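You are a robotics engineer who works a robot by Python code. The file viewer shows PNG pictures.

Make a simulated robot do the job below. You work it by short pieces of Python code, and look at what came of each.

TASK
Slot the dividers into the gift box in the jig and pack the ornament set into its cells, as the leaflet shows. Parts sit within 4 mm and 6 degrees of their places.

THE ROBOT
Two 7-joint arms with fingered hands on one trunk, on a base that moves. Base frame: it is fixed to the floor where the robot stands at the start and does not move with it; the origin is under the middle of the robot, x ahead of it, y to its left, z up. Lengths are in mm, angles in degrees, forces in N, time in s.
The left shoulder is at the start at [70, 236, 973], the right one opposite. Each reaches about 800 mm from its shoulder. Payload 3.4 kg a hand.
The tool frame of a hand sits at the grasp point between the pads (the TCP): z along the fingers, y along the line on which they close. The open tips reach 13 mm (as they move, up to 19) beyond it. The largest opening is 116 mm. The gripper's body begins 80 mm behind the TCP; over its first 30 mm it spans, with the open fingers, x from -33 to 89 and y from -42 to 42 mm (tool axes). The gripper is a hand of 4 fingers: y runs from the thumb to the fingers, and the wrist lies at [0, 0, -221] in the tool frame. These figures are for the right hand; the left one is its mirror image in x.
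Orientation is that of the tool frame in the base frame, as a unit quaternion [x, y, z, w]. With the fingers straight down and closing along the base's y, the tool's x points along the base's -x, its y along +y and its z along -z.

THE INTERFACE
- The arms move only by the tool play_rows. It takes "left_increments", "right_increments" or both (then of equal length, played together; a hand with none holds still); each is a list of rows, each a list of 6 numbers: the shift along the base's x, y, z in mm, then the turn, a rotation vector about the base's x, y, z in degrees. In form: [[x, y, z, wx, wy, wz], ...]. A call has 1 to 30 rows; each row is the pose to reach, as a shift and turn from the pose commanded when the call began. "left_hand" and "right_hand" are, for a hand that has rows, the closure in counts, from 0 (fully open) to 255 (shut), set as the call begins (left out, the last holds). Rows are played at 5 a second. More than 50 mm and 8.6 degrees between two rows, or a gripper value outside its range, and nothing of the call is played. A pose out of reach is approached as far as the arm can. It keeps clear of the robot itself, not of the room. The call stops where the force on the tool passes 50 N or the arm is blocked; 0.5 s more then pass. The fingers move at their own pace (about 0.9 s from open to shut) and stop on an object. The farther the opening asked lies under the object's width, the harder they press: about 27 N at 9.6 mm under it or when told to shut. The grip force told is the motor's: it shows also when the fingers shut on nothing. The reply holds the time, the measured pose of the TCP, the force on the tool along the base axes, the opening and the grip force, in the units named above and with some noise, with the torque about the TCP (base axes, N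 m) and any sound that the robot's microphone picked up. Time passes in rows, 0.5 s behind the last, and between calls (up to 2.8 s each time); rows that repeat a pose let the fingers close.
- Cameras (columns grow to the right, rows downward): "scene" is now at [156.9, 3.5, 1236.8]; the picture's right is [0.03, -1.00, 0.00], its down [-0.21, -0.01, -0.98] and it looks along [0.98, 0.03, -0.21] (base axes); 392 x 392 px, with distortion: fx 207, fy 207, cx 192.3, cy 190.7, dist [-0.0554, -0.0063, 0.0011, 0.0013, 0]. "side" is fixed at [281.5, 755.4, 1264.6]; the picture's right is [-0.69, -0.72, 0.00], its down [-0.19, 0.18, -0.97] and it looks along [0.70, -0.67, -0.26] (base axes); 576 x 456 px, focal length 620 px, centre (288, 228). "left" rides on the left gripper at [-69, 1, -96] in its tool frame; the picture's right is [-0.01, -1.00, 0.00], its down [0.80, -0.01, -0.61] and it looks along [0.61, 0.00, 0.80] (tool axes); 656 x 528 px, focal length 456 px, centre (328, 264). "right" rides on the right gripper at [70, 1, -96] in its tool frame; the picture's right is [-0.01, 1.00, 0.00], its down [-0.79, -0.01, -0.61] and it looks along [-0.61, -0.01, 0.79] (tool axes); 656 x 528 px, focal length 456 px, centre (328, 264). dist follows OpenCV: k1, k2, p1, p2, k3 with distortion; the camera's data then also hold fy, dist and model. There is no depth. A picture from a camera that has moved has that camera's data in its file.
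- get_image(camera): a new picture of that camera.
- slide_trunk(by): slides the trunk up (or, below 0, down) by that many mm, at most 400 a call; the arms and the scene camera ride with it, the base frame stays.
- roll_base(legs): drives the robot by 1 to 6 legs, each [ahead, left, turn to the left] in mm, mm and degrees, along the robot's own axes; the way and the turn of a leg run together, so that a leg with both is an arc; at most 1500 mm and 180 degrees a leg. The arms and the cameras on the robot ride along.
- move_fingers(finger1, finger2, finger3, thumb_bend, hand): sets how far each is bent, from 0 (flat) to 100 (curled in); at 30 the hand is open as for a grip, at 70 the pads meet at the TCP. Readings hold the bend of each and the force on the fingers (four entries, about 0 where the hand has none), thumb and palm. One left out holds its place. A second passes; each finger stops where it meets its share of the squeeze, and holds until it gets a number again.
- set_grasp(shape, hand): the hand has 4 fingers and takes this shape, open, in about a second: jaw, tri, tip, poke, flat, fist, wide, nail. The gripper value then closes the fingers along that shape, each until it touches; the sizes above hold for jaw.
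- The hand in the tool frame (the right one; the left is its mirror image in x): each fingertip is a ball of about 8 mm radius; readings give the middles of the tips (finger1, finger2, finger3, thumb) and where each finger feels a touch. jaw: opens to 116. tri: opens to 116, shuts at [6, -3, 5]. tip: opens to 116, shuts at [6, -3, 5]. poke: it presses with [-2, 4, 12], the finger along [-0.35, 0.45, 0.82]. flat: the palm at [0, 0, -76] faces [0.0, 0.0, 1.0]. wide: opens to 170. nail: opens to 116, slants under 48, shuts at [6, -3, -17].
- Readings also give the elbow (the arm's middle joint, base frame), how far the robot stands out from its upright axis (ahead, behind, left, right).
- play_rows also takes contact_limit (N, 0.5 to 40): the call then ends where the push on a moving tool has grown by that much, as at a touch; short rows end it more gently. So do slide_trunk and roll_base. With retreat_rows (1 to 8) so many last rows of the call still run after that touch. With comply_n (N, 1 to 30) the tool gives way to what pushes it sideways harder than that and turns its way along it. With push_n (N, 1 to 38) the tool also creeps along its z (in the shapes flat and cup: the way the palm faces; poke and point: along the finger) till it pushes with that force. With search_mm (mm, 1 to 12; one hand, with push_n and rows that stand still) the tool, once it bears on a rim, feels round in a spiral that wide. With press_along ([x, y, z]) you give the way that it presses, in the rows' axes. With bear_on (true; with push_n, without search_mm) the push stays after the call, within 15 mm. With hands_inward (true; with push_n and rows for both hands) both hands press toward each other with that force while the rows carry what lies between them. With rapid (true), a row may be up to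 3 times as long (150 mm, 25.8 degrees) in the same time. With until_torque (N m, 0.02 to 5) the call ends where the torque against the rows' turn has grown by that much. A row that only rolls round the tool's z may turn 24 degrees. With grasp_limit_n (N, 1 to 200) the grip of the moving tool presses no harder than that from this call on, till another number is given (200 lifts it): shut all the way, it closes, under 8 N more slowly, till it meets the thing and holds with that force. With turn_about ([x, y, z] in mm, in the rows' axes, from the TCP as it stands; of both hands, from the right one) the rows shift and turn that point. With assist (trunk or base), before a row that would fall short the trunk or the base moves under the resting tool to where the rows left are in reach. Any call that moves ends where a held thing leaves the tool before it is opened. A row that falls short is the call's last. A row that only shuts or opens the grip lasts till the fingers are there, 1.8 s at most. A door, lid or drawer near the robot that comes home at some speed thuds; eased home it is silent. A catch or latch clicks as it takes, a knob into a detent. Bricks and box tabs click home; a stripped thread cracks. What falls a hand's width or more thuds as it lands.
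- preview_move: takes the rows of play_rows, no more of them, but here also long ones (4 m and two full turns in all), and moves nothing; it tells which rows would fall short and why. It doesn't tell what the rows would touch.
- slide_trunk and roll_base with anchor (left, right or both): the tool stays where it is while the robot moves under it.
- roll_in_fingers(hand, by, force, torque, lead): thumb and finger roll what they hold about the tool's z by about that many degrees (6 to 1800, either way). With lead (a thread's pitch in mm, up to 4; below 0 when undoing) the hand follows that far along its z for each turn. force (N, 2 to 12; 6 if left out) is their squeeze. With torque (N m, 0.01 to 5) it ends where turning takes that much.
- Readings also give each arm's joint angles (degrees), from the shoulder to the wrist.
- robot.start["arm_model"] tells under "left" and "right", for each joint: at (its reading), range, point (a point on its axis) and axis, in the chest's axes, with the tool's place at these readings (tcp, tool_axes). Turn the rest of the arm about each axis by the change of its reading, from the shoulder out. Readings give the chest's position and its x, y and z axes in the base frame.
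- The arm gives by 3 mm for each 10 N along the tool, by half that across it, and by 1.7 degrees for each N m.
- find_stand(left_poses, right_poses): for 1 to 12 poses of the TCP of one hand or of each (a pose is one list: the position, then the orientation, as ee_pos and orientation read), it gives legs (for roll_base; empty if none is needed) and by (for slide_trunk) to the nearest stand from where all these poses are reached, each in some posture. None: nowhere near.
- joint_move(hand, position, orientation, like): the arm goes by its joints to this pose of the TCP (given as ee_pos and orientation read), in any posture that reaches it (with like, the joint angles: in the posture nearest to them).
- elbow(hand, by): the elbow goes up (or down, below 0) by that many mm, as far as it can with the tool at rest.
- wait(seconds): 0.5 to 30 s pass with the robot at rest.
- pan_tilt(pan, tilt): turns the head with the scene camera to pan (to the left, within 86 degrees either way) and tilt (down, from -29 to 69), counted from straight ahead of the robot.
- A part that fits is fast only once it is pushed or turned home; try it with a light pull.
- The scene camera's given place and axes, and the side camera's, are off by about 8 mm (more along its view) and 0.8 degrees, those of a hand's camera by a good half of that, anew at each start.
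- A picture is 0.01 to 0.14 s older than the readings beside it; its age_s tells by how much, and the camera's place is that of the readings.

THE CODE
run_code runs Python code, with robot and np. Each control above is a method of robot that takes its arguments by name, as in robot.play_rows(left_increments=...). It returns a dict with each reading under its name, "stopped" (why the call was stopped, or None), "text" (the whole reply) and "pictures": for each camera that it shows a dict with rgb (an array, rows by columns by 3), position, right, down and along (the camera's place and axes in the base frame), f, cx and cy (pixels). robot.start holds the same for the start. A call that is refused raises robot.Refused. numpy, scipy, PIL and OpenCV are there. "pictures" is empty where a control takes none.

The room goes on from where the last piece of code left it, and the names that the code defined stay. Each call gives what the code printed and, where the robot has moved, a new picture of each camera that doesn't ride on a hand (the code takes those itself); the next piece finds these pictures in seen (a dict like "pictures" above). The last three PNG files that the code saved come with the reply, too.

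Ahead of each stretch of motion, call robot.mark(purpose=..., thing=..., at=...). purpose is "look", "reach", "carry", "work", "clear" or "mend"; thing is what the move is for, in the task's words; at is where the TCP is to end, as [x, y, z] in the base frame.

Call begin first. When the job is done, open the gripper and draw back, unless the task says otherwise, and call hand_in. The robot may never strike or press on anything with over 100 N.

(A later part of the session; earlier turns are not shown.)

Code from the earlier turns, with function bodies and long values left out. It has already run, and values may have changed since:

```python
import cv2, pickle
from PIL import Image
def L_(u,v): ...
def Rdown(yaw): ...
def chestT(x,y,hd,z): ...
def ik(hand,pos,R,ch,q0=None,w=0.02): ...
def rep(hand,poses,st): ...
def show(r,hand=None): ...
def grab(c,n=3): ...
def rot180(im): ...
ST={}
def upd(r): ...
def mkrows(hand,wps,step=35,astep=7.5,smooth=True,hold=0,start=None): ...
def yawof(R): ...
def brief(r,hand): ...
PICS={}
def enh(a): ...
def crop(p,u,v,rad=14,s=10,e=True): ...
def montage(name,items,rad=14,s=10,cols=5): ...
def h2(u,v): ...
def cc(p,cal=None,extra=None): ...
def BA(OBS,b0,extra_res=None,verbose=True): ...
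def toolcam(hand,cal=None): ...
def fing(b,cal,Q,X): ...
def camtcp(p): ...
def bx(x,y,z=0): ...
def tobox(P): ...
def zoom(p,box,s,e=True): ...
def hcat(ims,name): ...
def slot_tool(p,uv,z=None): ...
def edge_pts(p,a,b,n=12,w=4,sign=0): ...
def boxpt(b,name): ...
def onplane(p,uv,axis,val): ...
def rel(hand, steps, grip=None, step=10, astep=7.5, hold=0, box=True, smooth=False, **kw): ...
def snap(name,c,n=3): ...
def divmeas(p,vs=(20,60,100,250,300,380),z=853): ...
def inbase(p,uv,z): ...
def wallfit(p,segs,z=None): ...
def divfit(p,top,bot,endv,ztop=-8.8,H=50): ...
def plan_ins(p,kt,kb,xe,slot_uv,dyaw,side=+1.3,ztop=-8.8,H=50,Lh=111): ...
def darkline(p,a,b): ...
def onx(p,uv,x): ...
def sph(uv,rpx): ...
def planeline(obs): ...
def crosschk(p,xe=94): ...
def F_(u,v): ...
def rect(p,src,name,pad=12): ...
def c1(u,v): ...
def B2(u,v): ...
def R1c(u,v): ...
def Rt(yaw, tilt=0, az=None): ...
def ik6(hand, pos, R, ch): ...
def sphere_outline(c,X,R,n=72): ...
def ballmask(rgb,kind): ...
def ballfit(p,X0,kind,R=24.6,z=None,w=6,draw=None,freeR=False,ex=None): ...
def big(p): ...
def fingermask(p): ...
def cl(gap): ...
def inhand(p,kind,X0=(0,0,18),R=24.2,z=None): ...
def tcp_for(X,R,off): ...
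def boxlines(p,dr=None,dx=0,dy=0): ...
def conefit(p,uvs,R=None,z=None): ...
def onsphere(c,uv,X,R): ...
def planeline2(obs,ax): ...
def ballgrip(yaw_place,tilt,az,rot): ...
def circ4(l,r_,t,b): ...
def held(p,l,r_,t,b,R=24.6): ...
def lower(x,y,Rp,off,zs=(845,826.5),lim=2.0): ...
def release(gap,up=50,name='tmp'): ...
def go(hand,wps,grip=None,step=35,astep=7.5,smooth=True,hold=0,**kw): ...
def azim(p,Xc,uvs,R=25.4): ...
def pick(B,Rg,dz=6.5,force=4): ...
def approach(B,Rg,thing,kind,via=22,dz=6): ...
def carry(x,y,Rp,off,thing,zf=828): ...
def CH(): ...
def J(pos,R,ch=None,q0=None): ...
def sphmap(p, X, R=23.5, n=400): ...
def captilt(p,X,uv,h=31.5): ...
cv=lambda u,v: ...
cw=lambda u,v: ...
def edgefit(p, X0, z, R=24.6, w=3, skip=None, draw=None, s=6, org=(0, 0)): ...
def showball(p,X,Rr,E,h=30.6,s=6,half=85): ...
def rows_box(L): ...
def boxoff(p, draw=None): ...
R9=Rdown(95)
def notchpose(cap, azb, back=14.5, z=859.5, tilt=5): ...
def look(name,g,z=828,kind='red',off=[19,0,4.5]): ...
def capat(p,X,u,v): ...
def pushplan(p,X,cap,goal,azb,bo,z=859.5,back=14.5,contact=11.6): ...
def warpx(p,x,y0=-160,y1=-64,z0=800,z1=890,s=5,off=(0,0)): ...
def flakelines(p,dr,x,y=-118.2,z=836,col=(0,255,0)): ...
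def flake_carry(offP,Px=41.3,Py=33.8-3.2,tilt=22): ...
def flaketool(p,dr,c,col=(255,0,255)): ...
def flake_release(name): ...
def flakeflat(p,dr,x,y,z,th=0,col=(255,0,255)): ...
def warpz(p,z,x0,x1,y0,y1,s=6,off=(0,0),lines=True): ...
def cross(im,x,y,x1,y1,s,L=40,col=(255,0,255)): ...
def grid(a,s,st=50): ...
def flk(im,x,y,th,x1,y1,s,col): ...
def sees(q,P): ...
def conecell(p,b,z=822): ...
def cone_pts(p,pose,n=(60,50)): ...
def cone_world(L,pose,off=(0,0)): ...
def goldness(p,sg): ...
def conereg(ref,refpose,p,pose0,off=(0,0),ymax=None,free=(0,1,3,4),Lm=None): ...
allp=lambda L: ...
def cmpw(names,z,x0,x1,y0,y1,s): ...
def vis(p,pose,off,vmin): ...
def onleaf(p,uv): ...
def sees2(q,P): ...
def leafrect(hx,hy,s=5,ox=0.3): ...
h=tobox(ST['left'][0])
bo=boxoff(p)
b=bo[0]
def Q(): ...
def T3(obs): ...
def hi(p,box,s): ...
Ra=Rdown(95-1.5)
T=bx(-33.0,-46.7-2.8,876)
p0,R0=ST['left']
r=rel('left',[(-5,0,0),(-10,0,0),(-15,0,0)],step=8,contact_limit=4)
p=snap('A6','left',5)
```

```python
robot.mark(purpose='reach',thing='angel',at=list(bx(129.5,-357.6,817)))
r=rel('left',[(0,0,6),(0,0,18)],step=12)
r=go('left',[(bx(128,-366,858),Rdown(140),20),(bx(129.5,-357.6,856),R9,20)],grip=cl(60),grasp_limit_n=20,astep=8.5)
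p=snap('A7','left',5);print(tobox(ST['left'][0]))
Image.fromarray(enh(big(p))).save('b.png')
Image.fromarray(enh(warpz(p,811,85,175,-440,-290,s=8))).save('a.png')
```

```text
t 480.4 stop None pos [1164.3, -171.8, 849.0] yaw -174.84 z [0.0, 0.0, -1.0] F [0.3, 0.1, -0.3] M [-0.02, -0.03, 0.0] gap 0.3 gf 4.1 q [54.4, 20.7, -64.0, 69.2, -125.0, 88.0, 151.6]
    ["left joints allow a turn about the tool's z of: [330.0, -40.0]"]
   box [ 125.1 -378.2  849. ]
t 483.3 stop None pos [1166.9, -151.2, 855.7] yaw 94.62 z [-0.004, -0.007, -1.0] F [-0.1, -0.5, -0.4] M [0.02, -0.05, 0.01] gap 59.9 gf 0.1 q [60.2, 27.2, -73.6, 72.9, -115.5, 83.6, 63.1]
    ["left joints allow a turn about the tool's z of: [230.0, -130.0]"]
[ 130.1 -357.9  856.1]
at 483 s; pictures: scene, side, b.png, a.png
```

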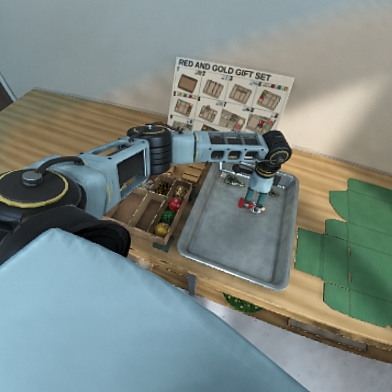

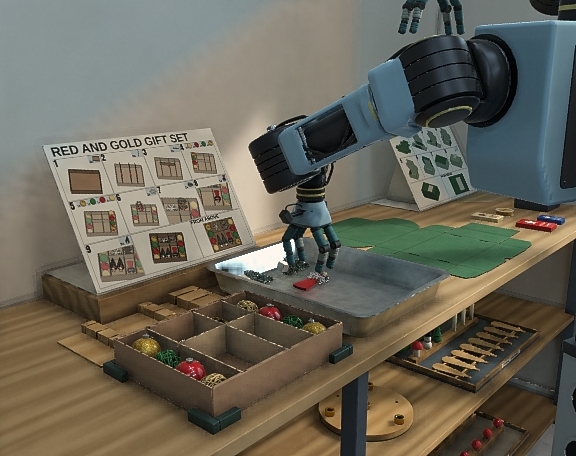

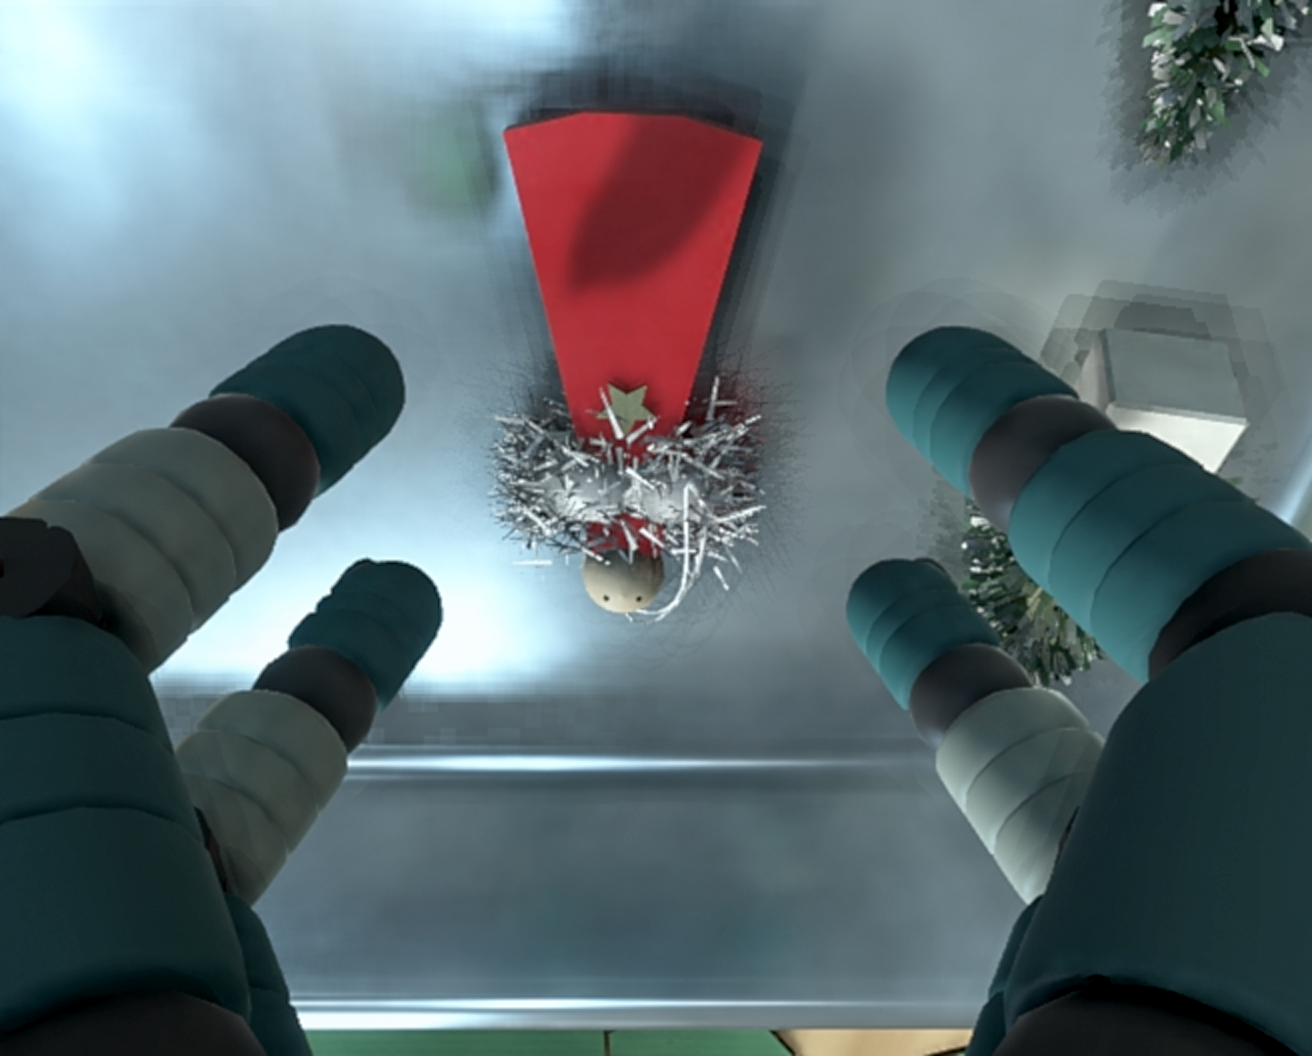

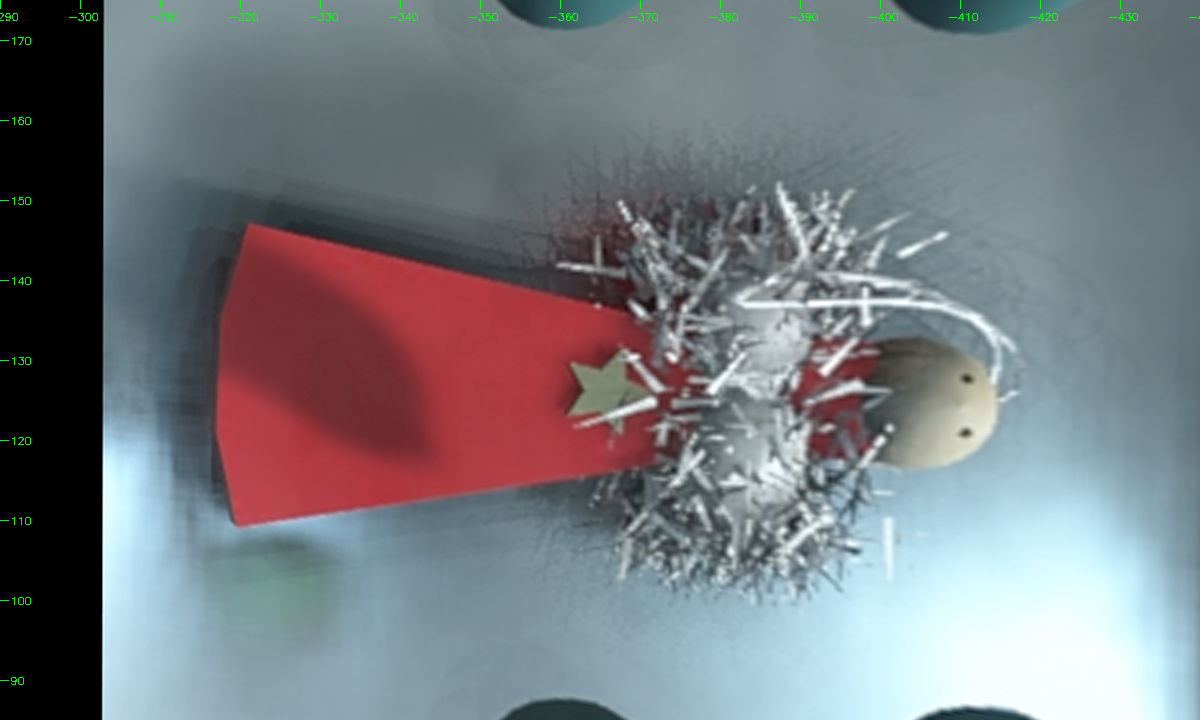

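```python
r=rel('left',[(-3.6,0,-15,0,0,-2.2),(-3.6,0,-32,0,0,-2.2),(-3.6,0,-37,0,0,-2.2),(-3.6,0,-38.3,0,0,-2.2),(-3.6,0,-39.0,0,0,-2.2)],step=12,contact_limit=2)
p=snap('A8','left',3);print(tobox(ST['left'][0]))
Image.fromarray(enh(warpz(p,811,85,175,-440,-290,s=8))).save('a.png')
```

```text
t 485.3 stop None pos [1164.4, -150.6, 818.7] yaw 92.59 z [0.0, -0.003, -1.0] F [-0.3, -0.2, -0.3] M [0.01, 0.02, 0.0] gap 59.9 gf 0.1 q [57.7, 25.2, -75.4, 68.6, -117.2, 79.1, 59.9]
    ["left joints allow a turn about the tool's z of: [230.0, -120.0]"]
   box [ 127.  -357.1  818.7]
[ 127.6 -357.5  818.6]
at 485 s; pictures: scene, side, a.png
```

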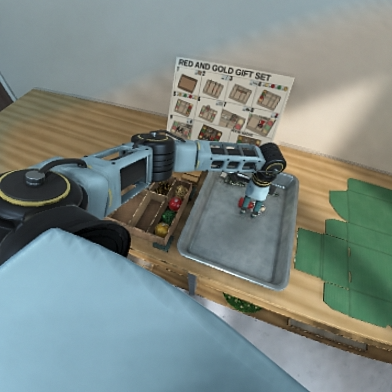

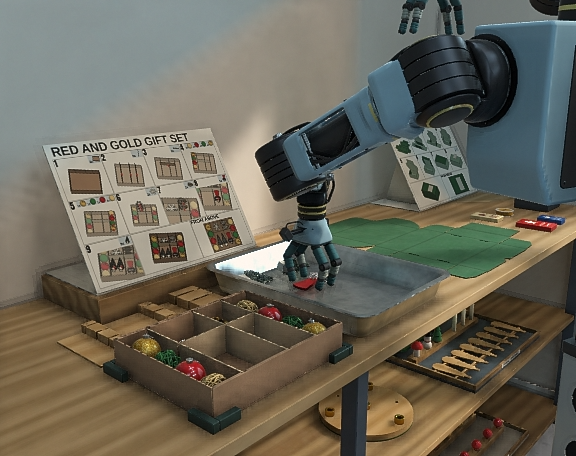

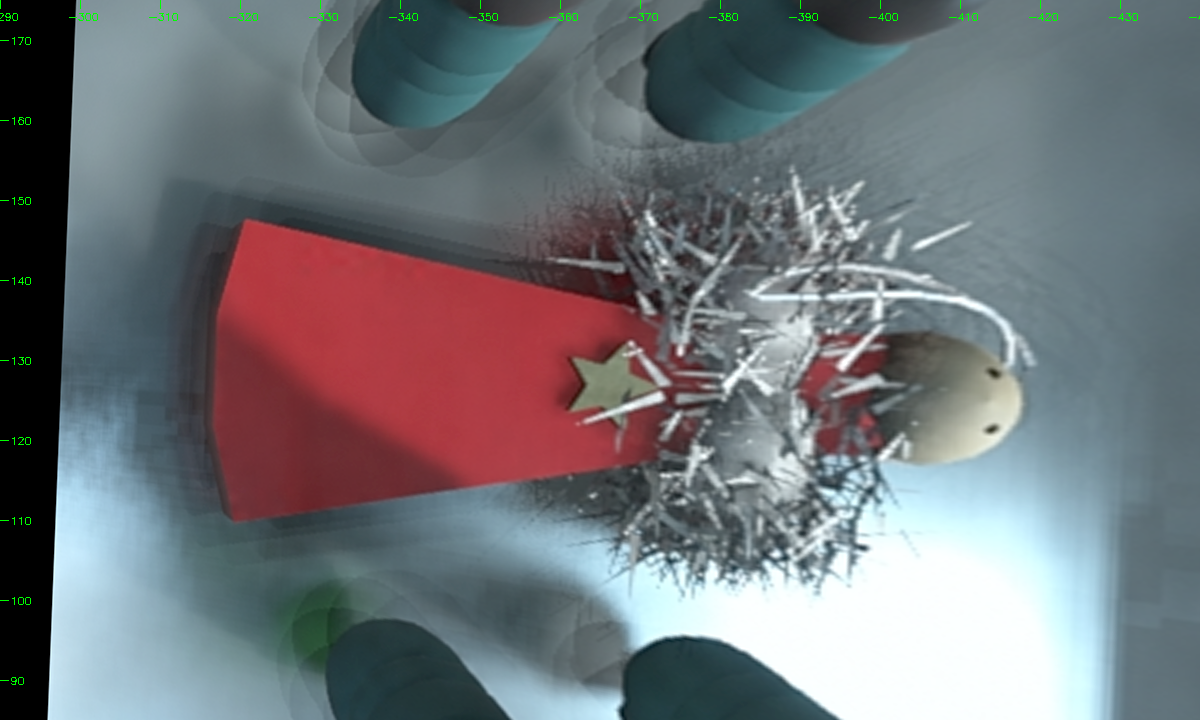

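```python
r=upd(robot.play_rows(left_increments=rows_box([(-0.3,0,-1.4)]*8),left_hand=255,grasp_limit_n=2.5));brief(r,'left');print(r['left_finger forces'],r['left_fingertips'],r.get('left_touch'))
p=snap('A9','left',3);print(tobox(ST['left'][0]))
Image.fromarray(enh(big(p))).save('b.png')
Image.fromarray(enh(warpz(p,811,85,175,-440,-290,s=8))).save('a.png')
```

```text
t 487.5 stop None pos [1163.0, -150.5, 818.6] yaw 92.59 z [0.001, -0.001, -1.0] F [-0.1, -0.4, 4.0] M [0.07, 0.0, 0.0] gap 29.3 gf 2.3 q [57.7, 25.0, -75.5, 68.3, -117.3, 79.1, 59.9]
    ["left joints allow a turn about the tool's z of: [230.0, -120.0]"]
[4.3, 2.6, 2.0, 0.1, 4.2, 0.1] [[-19.4, 24.6, 5.2], [19.0, 29.0, 4.7], [18.7, -29.8, 5.0], [-19.5, -17.4, 5.0]] [[-19.6, 23.2, 11.4], [18.3, 22.5, 4.0], [19.3, -24.2, 4.8], [-19.3, -15.1, 8.9]]
[ 125.4 -357.4  818. ]
at 488 s; pictures: scene, side, b.png, a.png
```

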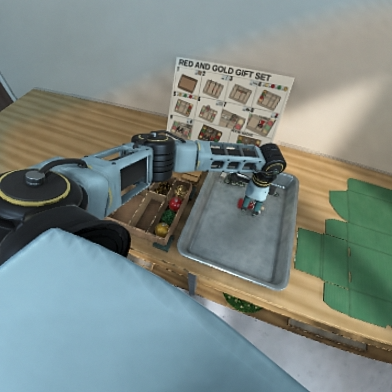

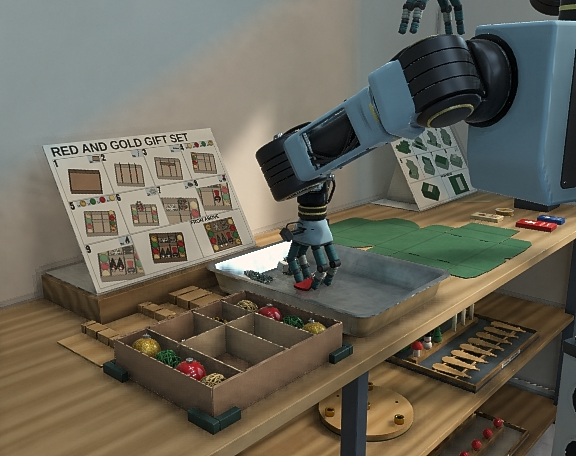

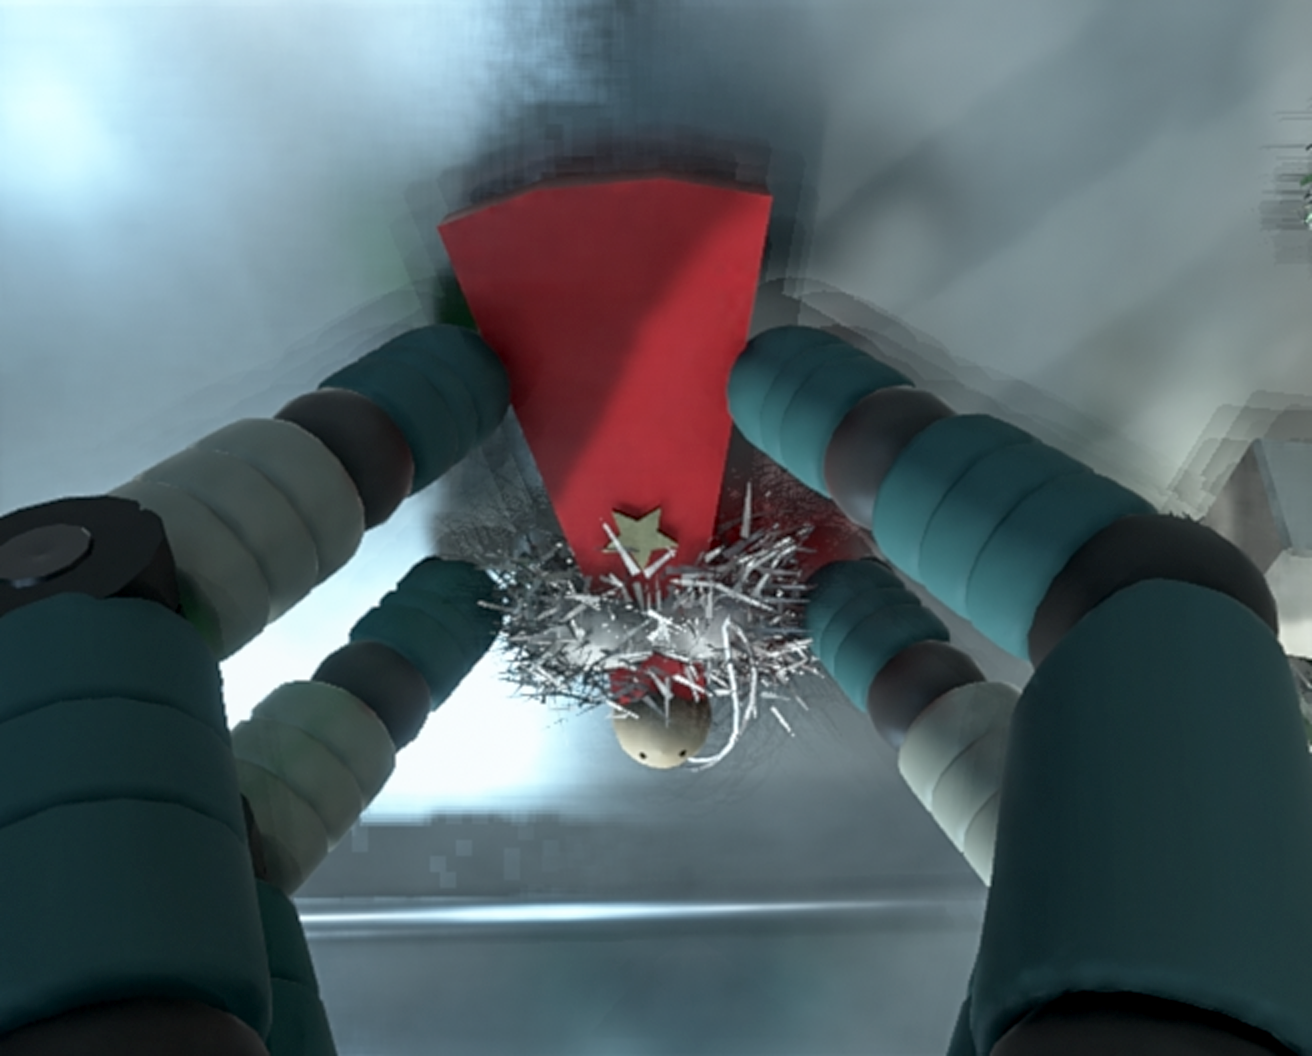

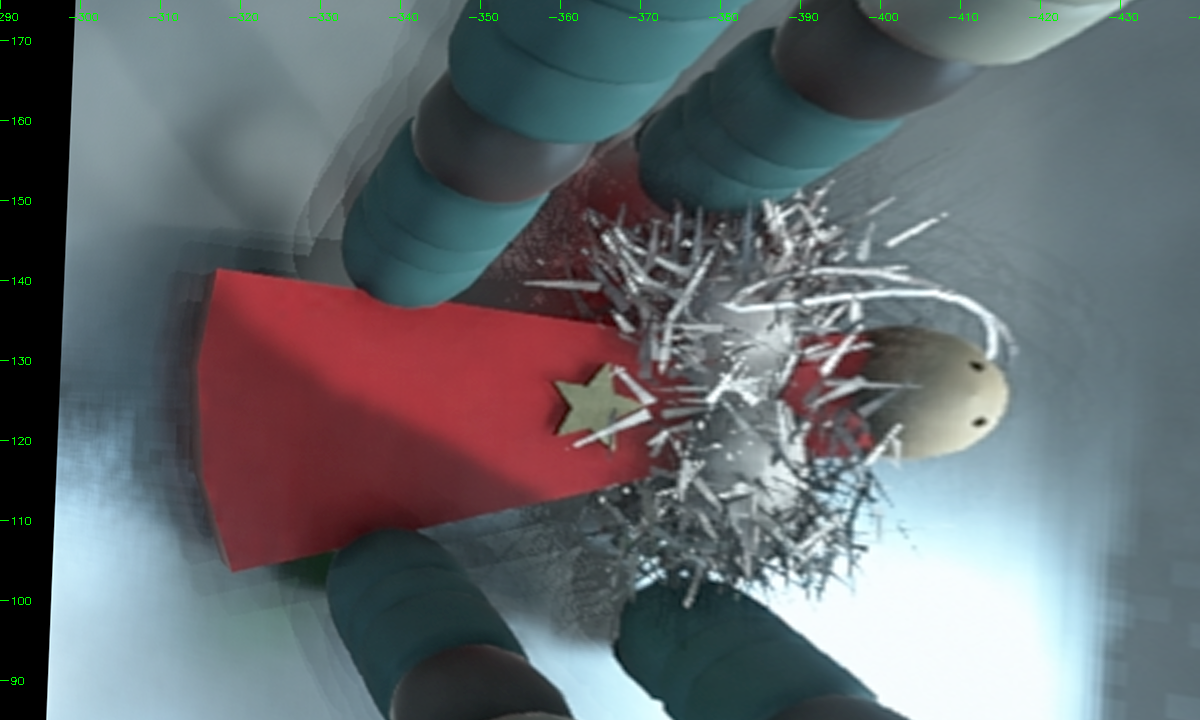

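```python
robot.mark(purpose='carry',thing='angel',at=list(bx(-34,-49.5,868)))
r=rel('left',[(0,0,3),(0,0,8),(0,0,16)],step=8)
print(r['left_finger forces'],r['left_fingertips'],r.get('left_touch'))
p=snap('A10','left',2);print(tobox(ST['left'][0]))
Image.fromarray(enh(big(p))).save('b.png')
```

```text
t 488.5 stop None pos [1161.6, -150.8, 831.7] yaw 92.59 z [0.0, -0.003, -1.0] F [-0.5, -0.4, 0.7] M [0.02, -0.01, -0.01] gap 30.4 gf 2.6 q [58.5, 26.2, -75.0, 71.2, -116.8, 80.8, 61.1]
    ["left joints allow a turn about the tool's z of: [230.0, -130.0]"]
   box [ 124.2 -357.   831.7]
[1.9, 2.5, 2.1, 0.0, 2.4, 0.1] [[-19.1, 23.8, 4.3], [19.0, 29.0, 4.7], [18.7, -29.8, 5.0], [-19.5, -17.4, 5.0]] [[-20.3, 18.4, 6.2], [17.9, 22.7, 5.3], [18.9, -23.2, 5.9], [-18.9, -11.6, 6.6]]
[ 124.4 -358.1  831.8]
at 488 s; pictures: scene, side, b.png
```

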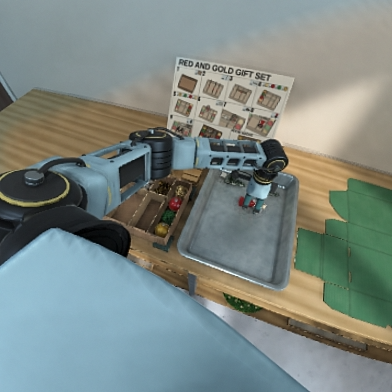

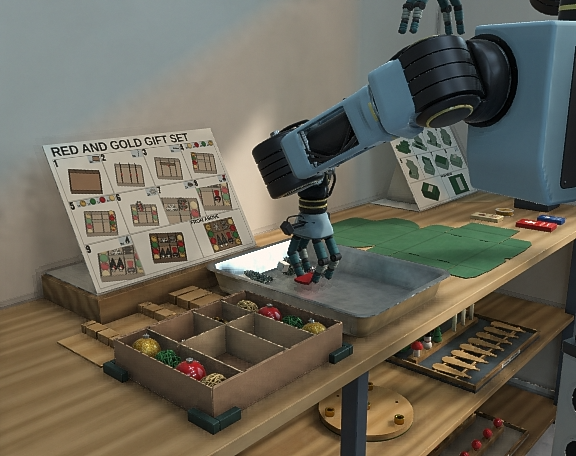

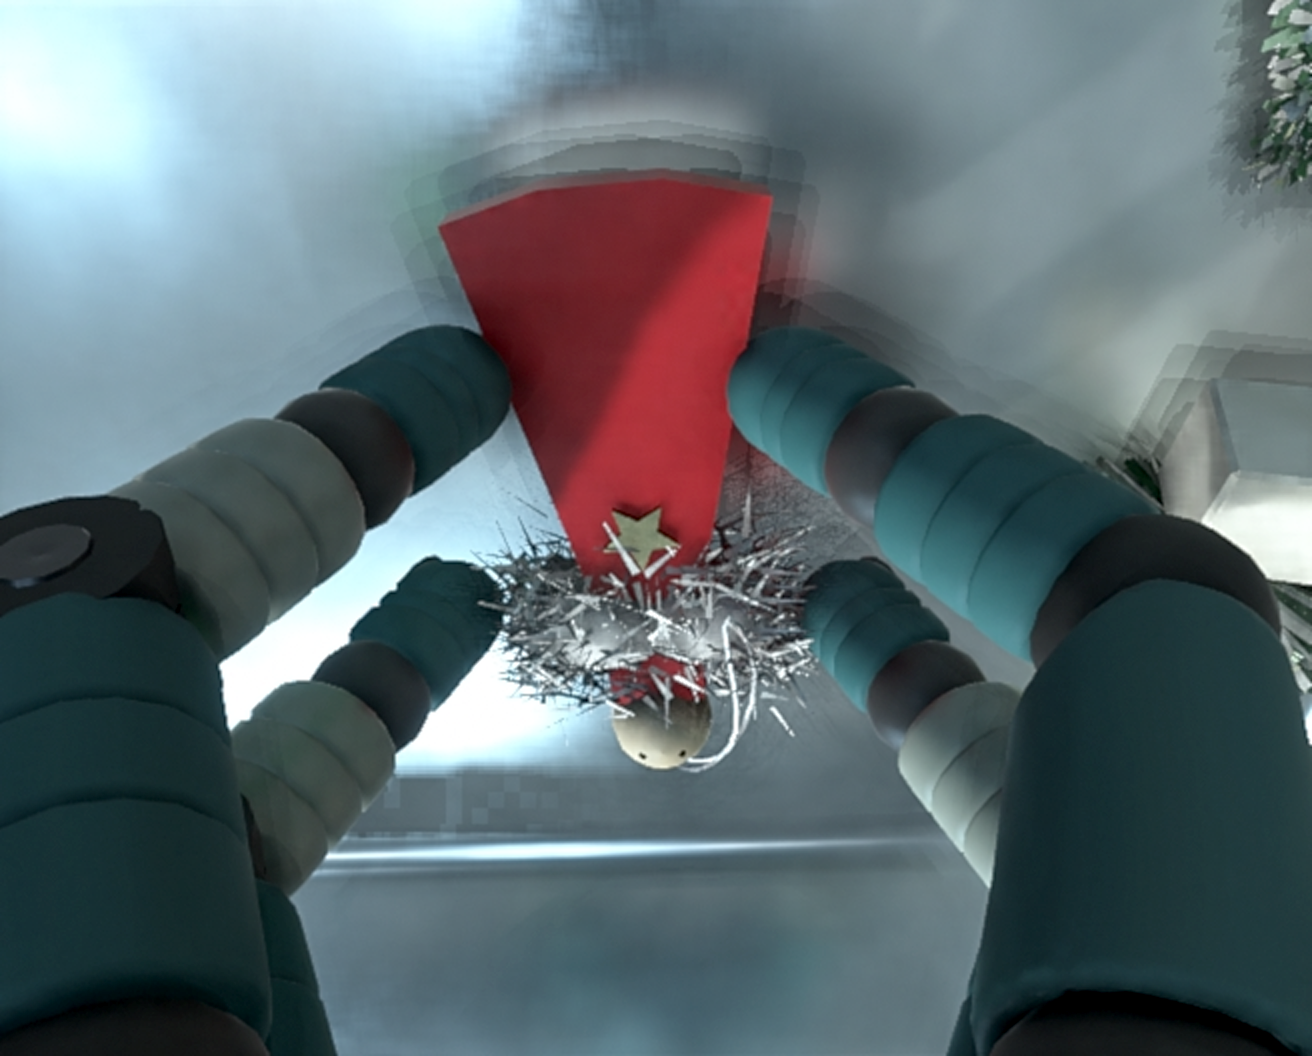

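```python
t9,R9_=camtcp(PICS['A9']);t9=(t9+PICS['A9']['ee'])/2
offH=R9_.inv().apply(bx(123.0,-314.8,811)-t9);offHead=R9_.inv().apply(bx(126.0,-399.5,815.6)-t9);print(offH,offHead)
Ra=Rdown(0.6)
T=tcp_for(bx(6.9,-46.7-2.8,870),Ra,offH);print(tobox(T))
p0,R0=ST['left']
r=go('left',[(p0+[0,0,25],R0,14),(bx(110,-335,890),Rdown(85),26),(bx(40,-205,900),Rdown(45),34),(bx(-28,-68,895),Rdown(6),32),(T,Ra,14)],astep=7.5)
print(r['left_finger forces'],r['left_fingertips'],r.get('left_touch'))
p=snap('A11','left',3);bo=boxoff(p);print(bo);b=bo[0];t,Re=ST['left'];H=tobox(t+Re.apply(offH))-np.r_[b[:2],0];print(H,tobox(t+Re.apply(offHead))-np.r_[b[:2],0])
Image.fromarray(enh(big(p))).save('b.png')
def angelcell(p,b,z):
    im=enh(warpz(p,z,-115,40,-90,0,s=7,off=b[:2]));cross(im,6.9,-46.7,40,0,7,L=100)
    cv2.rectangle(im,(int(14.7*7),int((40-29.5)*7)),(int(78.7*7),int((40+108)*7)),(0,255,255),1);return im
Image.fromarray(np.hstack([angelcell(p,b,H[2]),angelcell(p,b,H[2]+4.6)])).save('a.png')
```

```text
[-42.2   4.3   7.3] [42.3 -2.2  2.7]
[-35.5 -50.5 877.3]
t 493.0 stop None pos [977.8, 141.5, 877.0] yaw 0.92 z [-0.002, -0.0, -1.0] F [-0.4, -0.2, 0.3] M [0.02, -0.02, -0.01] gap 29.8 gf 2.2 q [45.2, 101.1, -81.1, 132.1, -109.3, 58.9, -36.8]
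    ["left joints allow a turn about the tool's z of: [130.0, -210.0]"]
[1.5, 2.4, 2.0, 0.0, 1.8, 0.1] [[-19.1, 23.8, 4.3], [19.0, 29.0, 4.7], [18.7, -29.8, 5.0], [-19.4, -17.8, 4.0]] [[-19.4, 18.8, 6.7], [18.5, 21.7, 4.6], [19.2, -23.5, 5.5], [-19.1, -12.1, 7.2]]
(array([ 0. , -1.6, -0.1]), 17, 0)
[  9.  -47.8 869. ] [-75.8 -48.2 873.7]
at 493 s; pictures: scene, side, b.png, a.png
```

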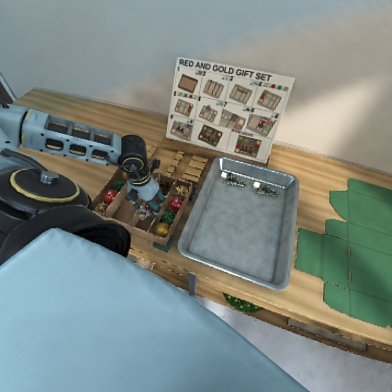

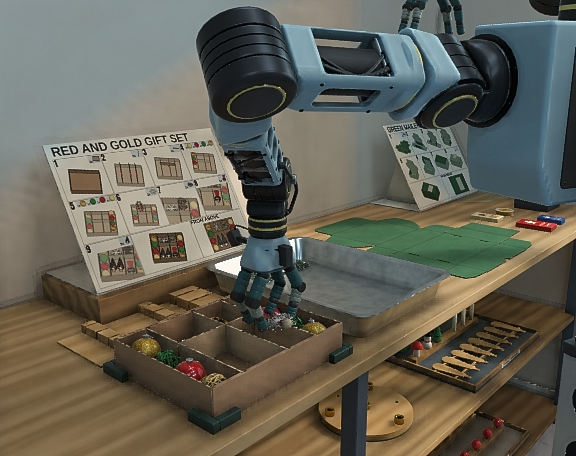

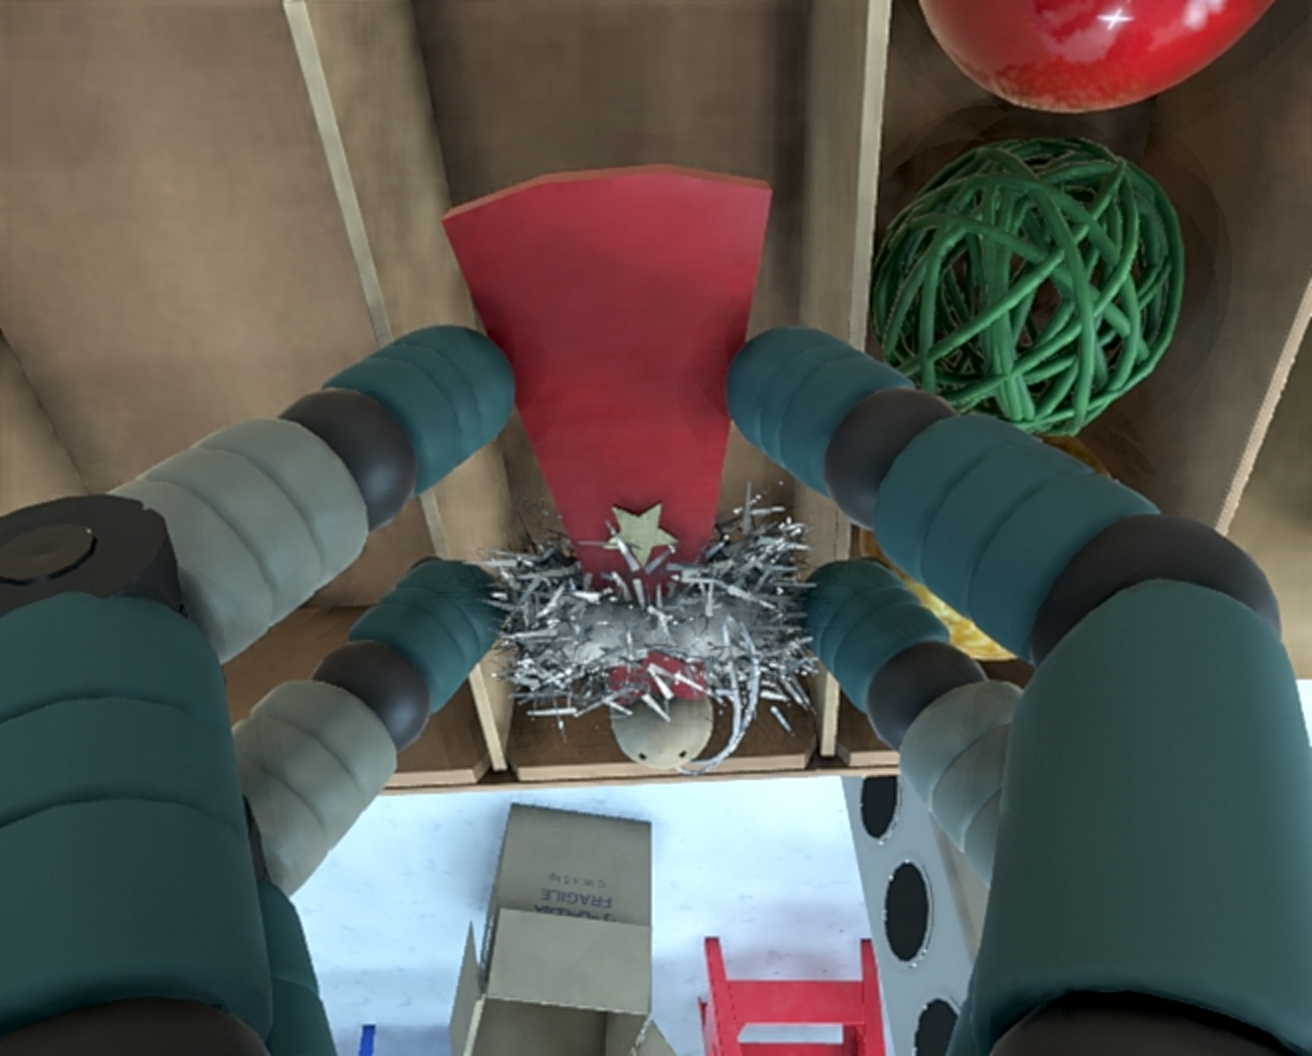

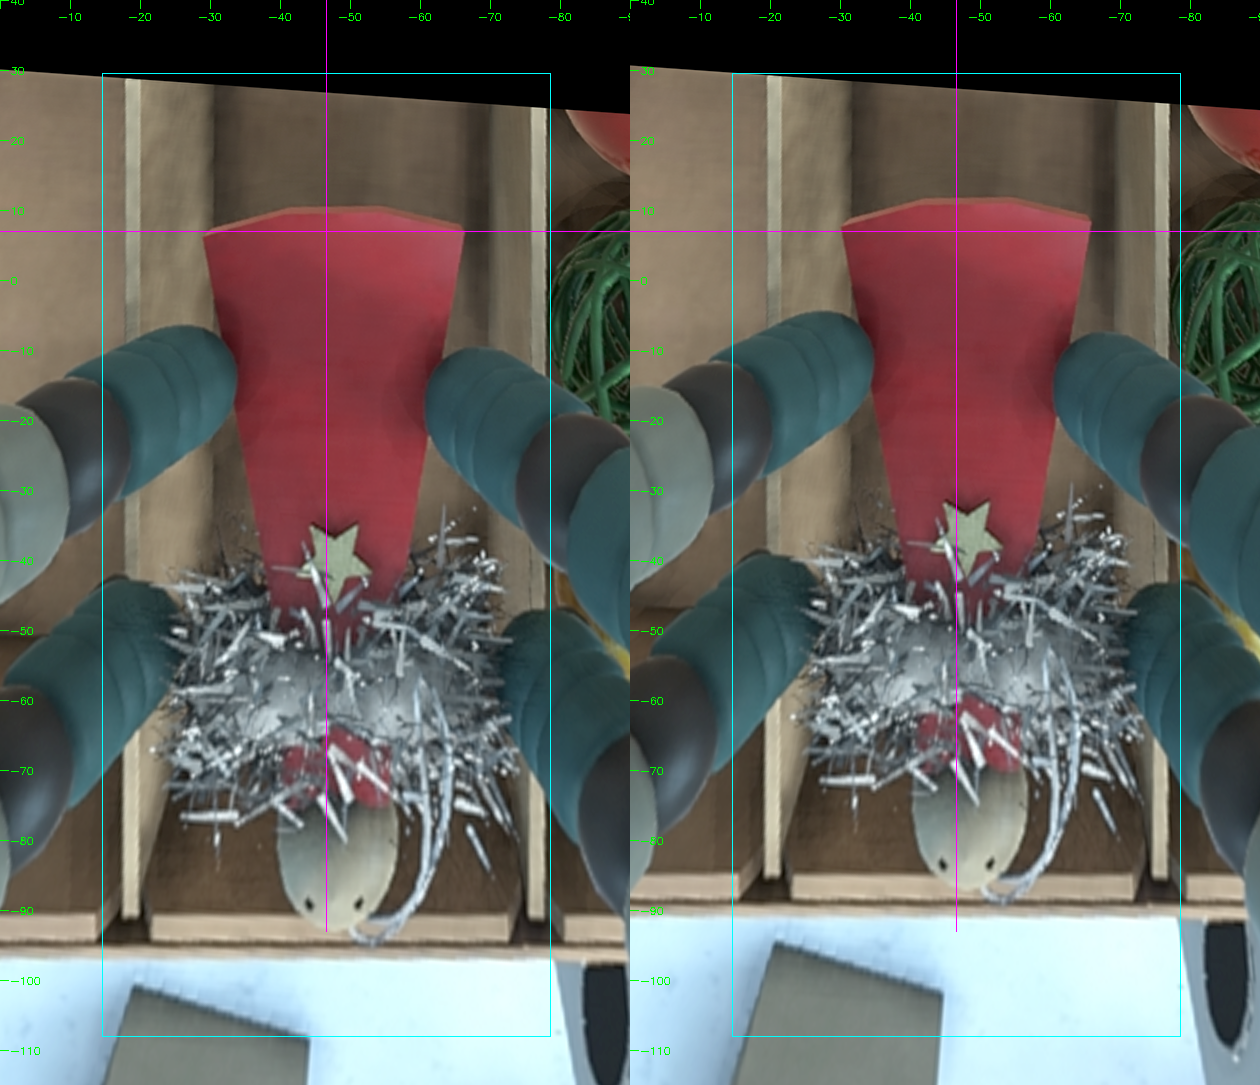

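```python
r=rel('left',[(-3.2,1.2,-4),(-3.2,1.2,-8.2)],step=8,contact_limit=2)
p=snap('A12','left',1);bo=boxoff(p);print(bo);b=bo[0];t,Re=ST['left'];H=tobox(t+Re.apply(offH))-np.r_[b[:2],0];print(H,r.get('left_touch'))
im1=angelcell(p,b,H[2]-2)
if r['stopped'] is None and abs(H[1]+46.7)<2.5:
    robot.mark(purpose='clear',thing='angel',at=list(ST['left'][0]+[0,0,22]))
    r=upd(robot.play_rows(left_increments=rows_box([(0,0,0),(0,0,0.3),(0,0,3),(0,0,12),(0,0,22)]),left_hand=cl(60),grasp_limit_n=20));brief(r,'left')
    p=snap('A13','left',5);bo=boxoff(p);print(bo);b=bo[0]
    Image.fromarray(enh(big(p))).save('b.png')
Image.fromarray(np.hstack([im1,angelcell(p,b,811.3)])).save('a.png')
```

```text
t 494.0 stop None pos [974.6, 141.7, 869.0] yaw 1.03 z [-0.004, -0.0, -1.0] F [0.0, -0.7, 0.2] M [0.01, -0.02, 0.02] gap 29.8 gf 2.6 q [44.3, 100.7, -81.9, 131.7, -110.6, 57.7, -36.3]
    ["left joints allow a turn about the tool's z of: [130.0, -210.0]"]
   box [-36.4 -49.3 869. ]
(array([ 0. , -1.5, -0.1]), 15, 0)
[  6.  -46.5 861. ] [[-20.1, 18.0, 6.8], [17.9, 22.0, 5.1], [18.5, -24.4, 4.5], [-18.6, -12.1, 7.0]]
t 496.4 stop None pos [974.1, 140.8, 890.3] yaw 0.34 z [-0.004, -0.0, -1.0] F [0.1, -1.4, 0.4] M [-0.03, -0.03, 0.02] gap 59.7 gf 0.2 q [45.6, 103.6, -79.7, 134.3, -107.5, 59.9, -38.1]
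    ["left joints allow a turn about the tool's z of: [130.0, -210.0]"]
(array([ 0. , -1.7, -0. ]), 33, 0)
at 496 s; pictures: scene, side, b.png, a.png
```

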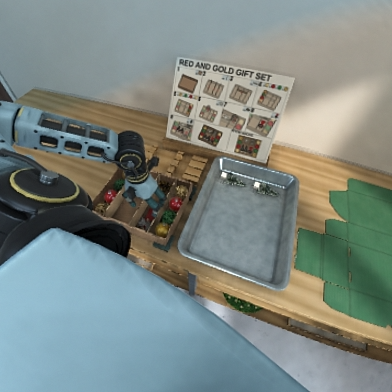

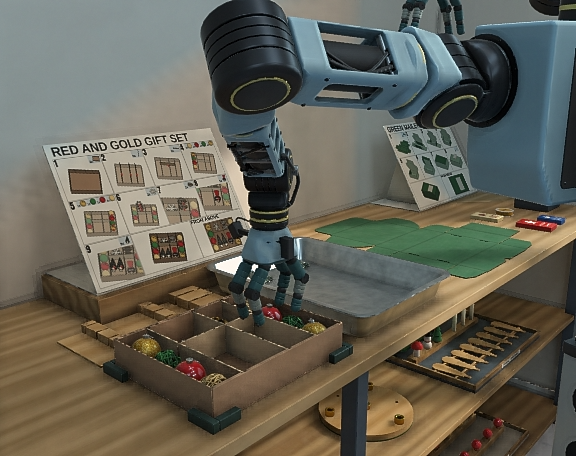

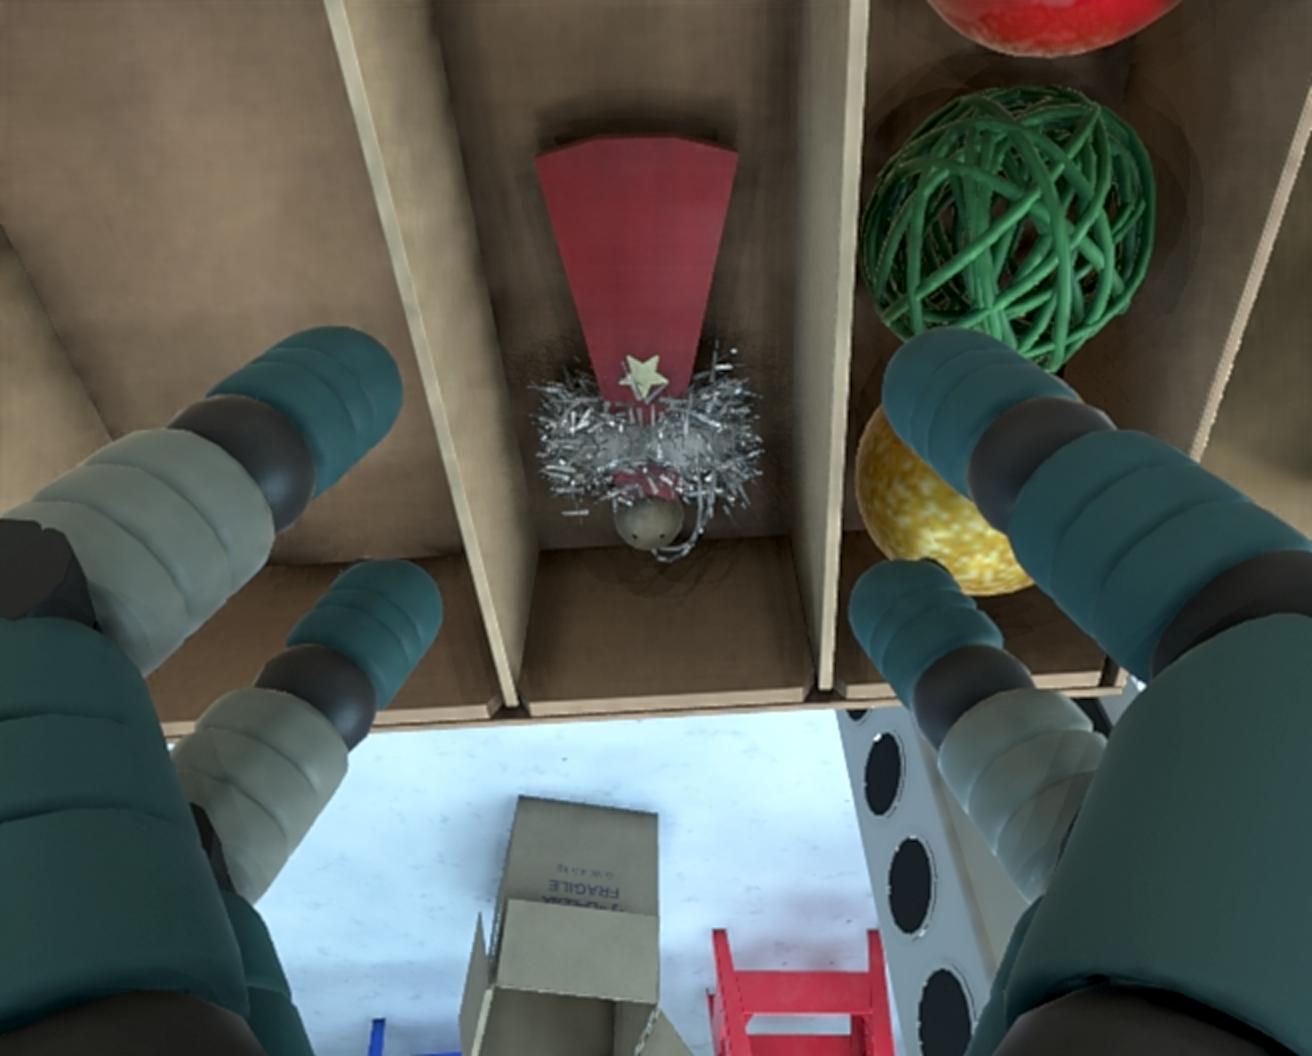

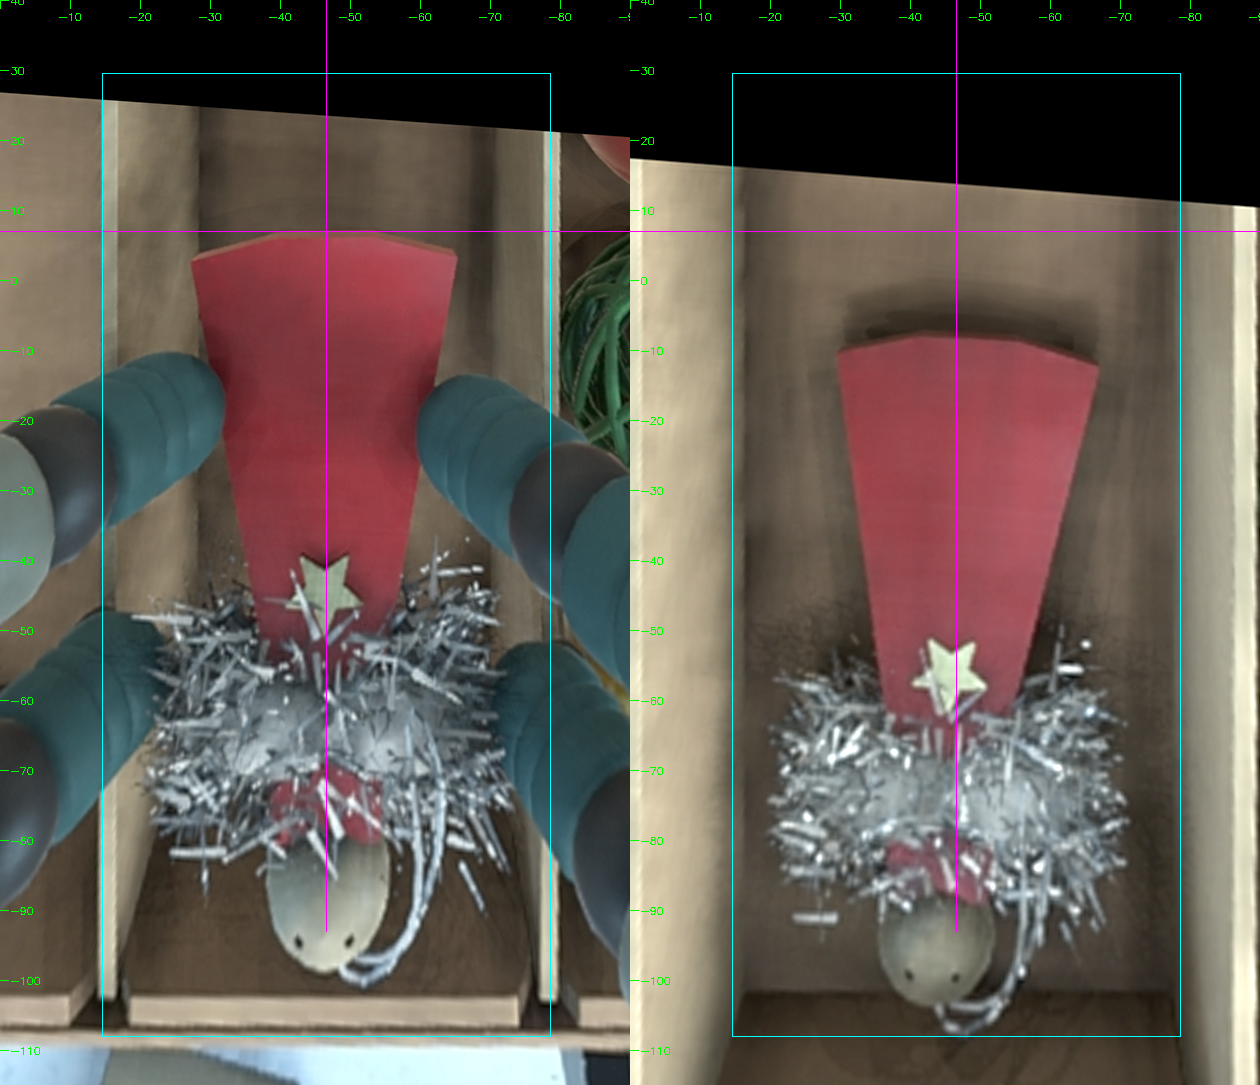

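```python
robot.mark(purpose='mend',thing='angel',at=list(bx(-32.5,-49.3,818.6)))
r=go('left',[(bx(-32.5,-49.3,876),Rdown(93.3),20)],grip=cl(70),astep=8.5)
r=upd(robot.move_fingers(finger1=31.5,finger2=31.5,hand='left'));print(r['left_fingertips'],r['left_bend'])
p=snap('A14','left',5);bo=boxoff(p);print(bo);b=bo[0];print(tobox(ST['left'][0])-np.r_[b[:2],0])
Image.fromarray(enh(big(p))).save('b.png')
Image.fromarray(np.hstack([angelcell(p,b,811.3),angelcell(p,b,816)])).save('a.png')
```

```text
t 499.2 stop None pos [980.1, 143.2, 875.9] yaw 93.40 z [-0.004, -0.002, -1.0] F [-0.2, 0.4, -0.4] M [0.0, -0.01, -0.01] gap 69.4 gf 0.0 q [46.8, 101.3, -82.5, 131.5, -108.8, 58.9, 54.5]
    ["left joints allow a turn about the tool's z of: [220.0, -110.0]"]
[[-18.9, 57.5, 6.1], [18.8, 59.8, 6.6], [19.4, -43.5, 4.9], [-18.5, -43.5, 4.3]] [35.0, 34.0, 46.0, 47.0]
(array([ 1.5, -3. ,  0. ]), 40, 4)
[-32.9 -45.  876.4]
at 501 s; pictures: scene, side, b.png, a.png
```

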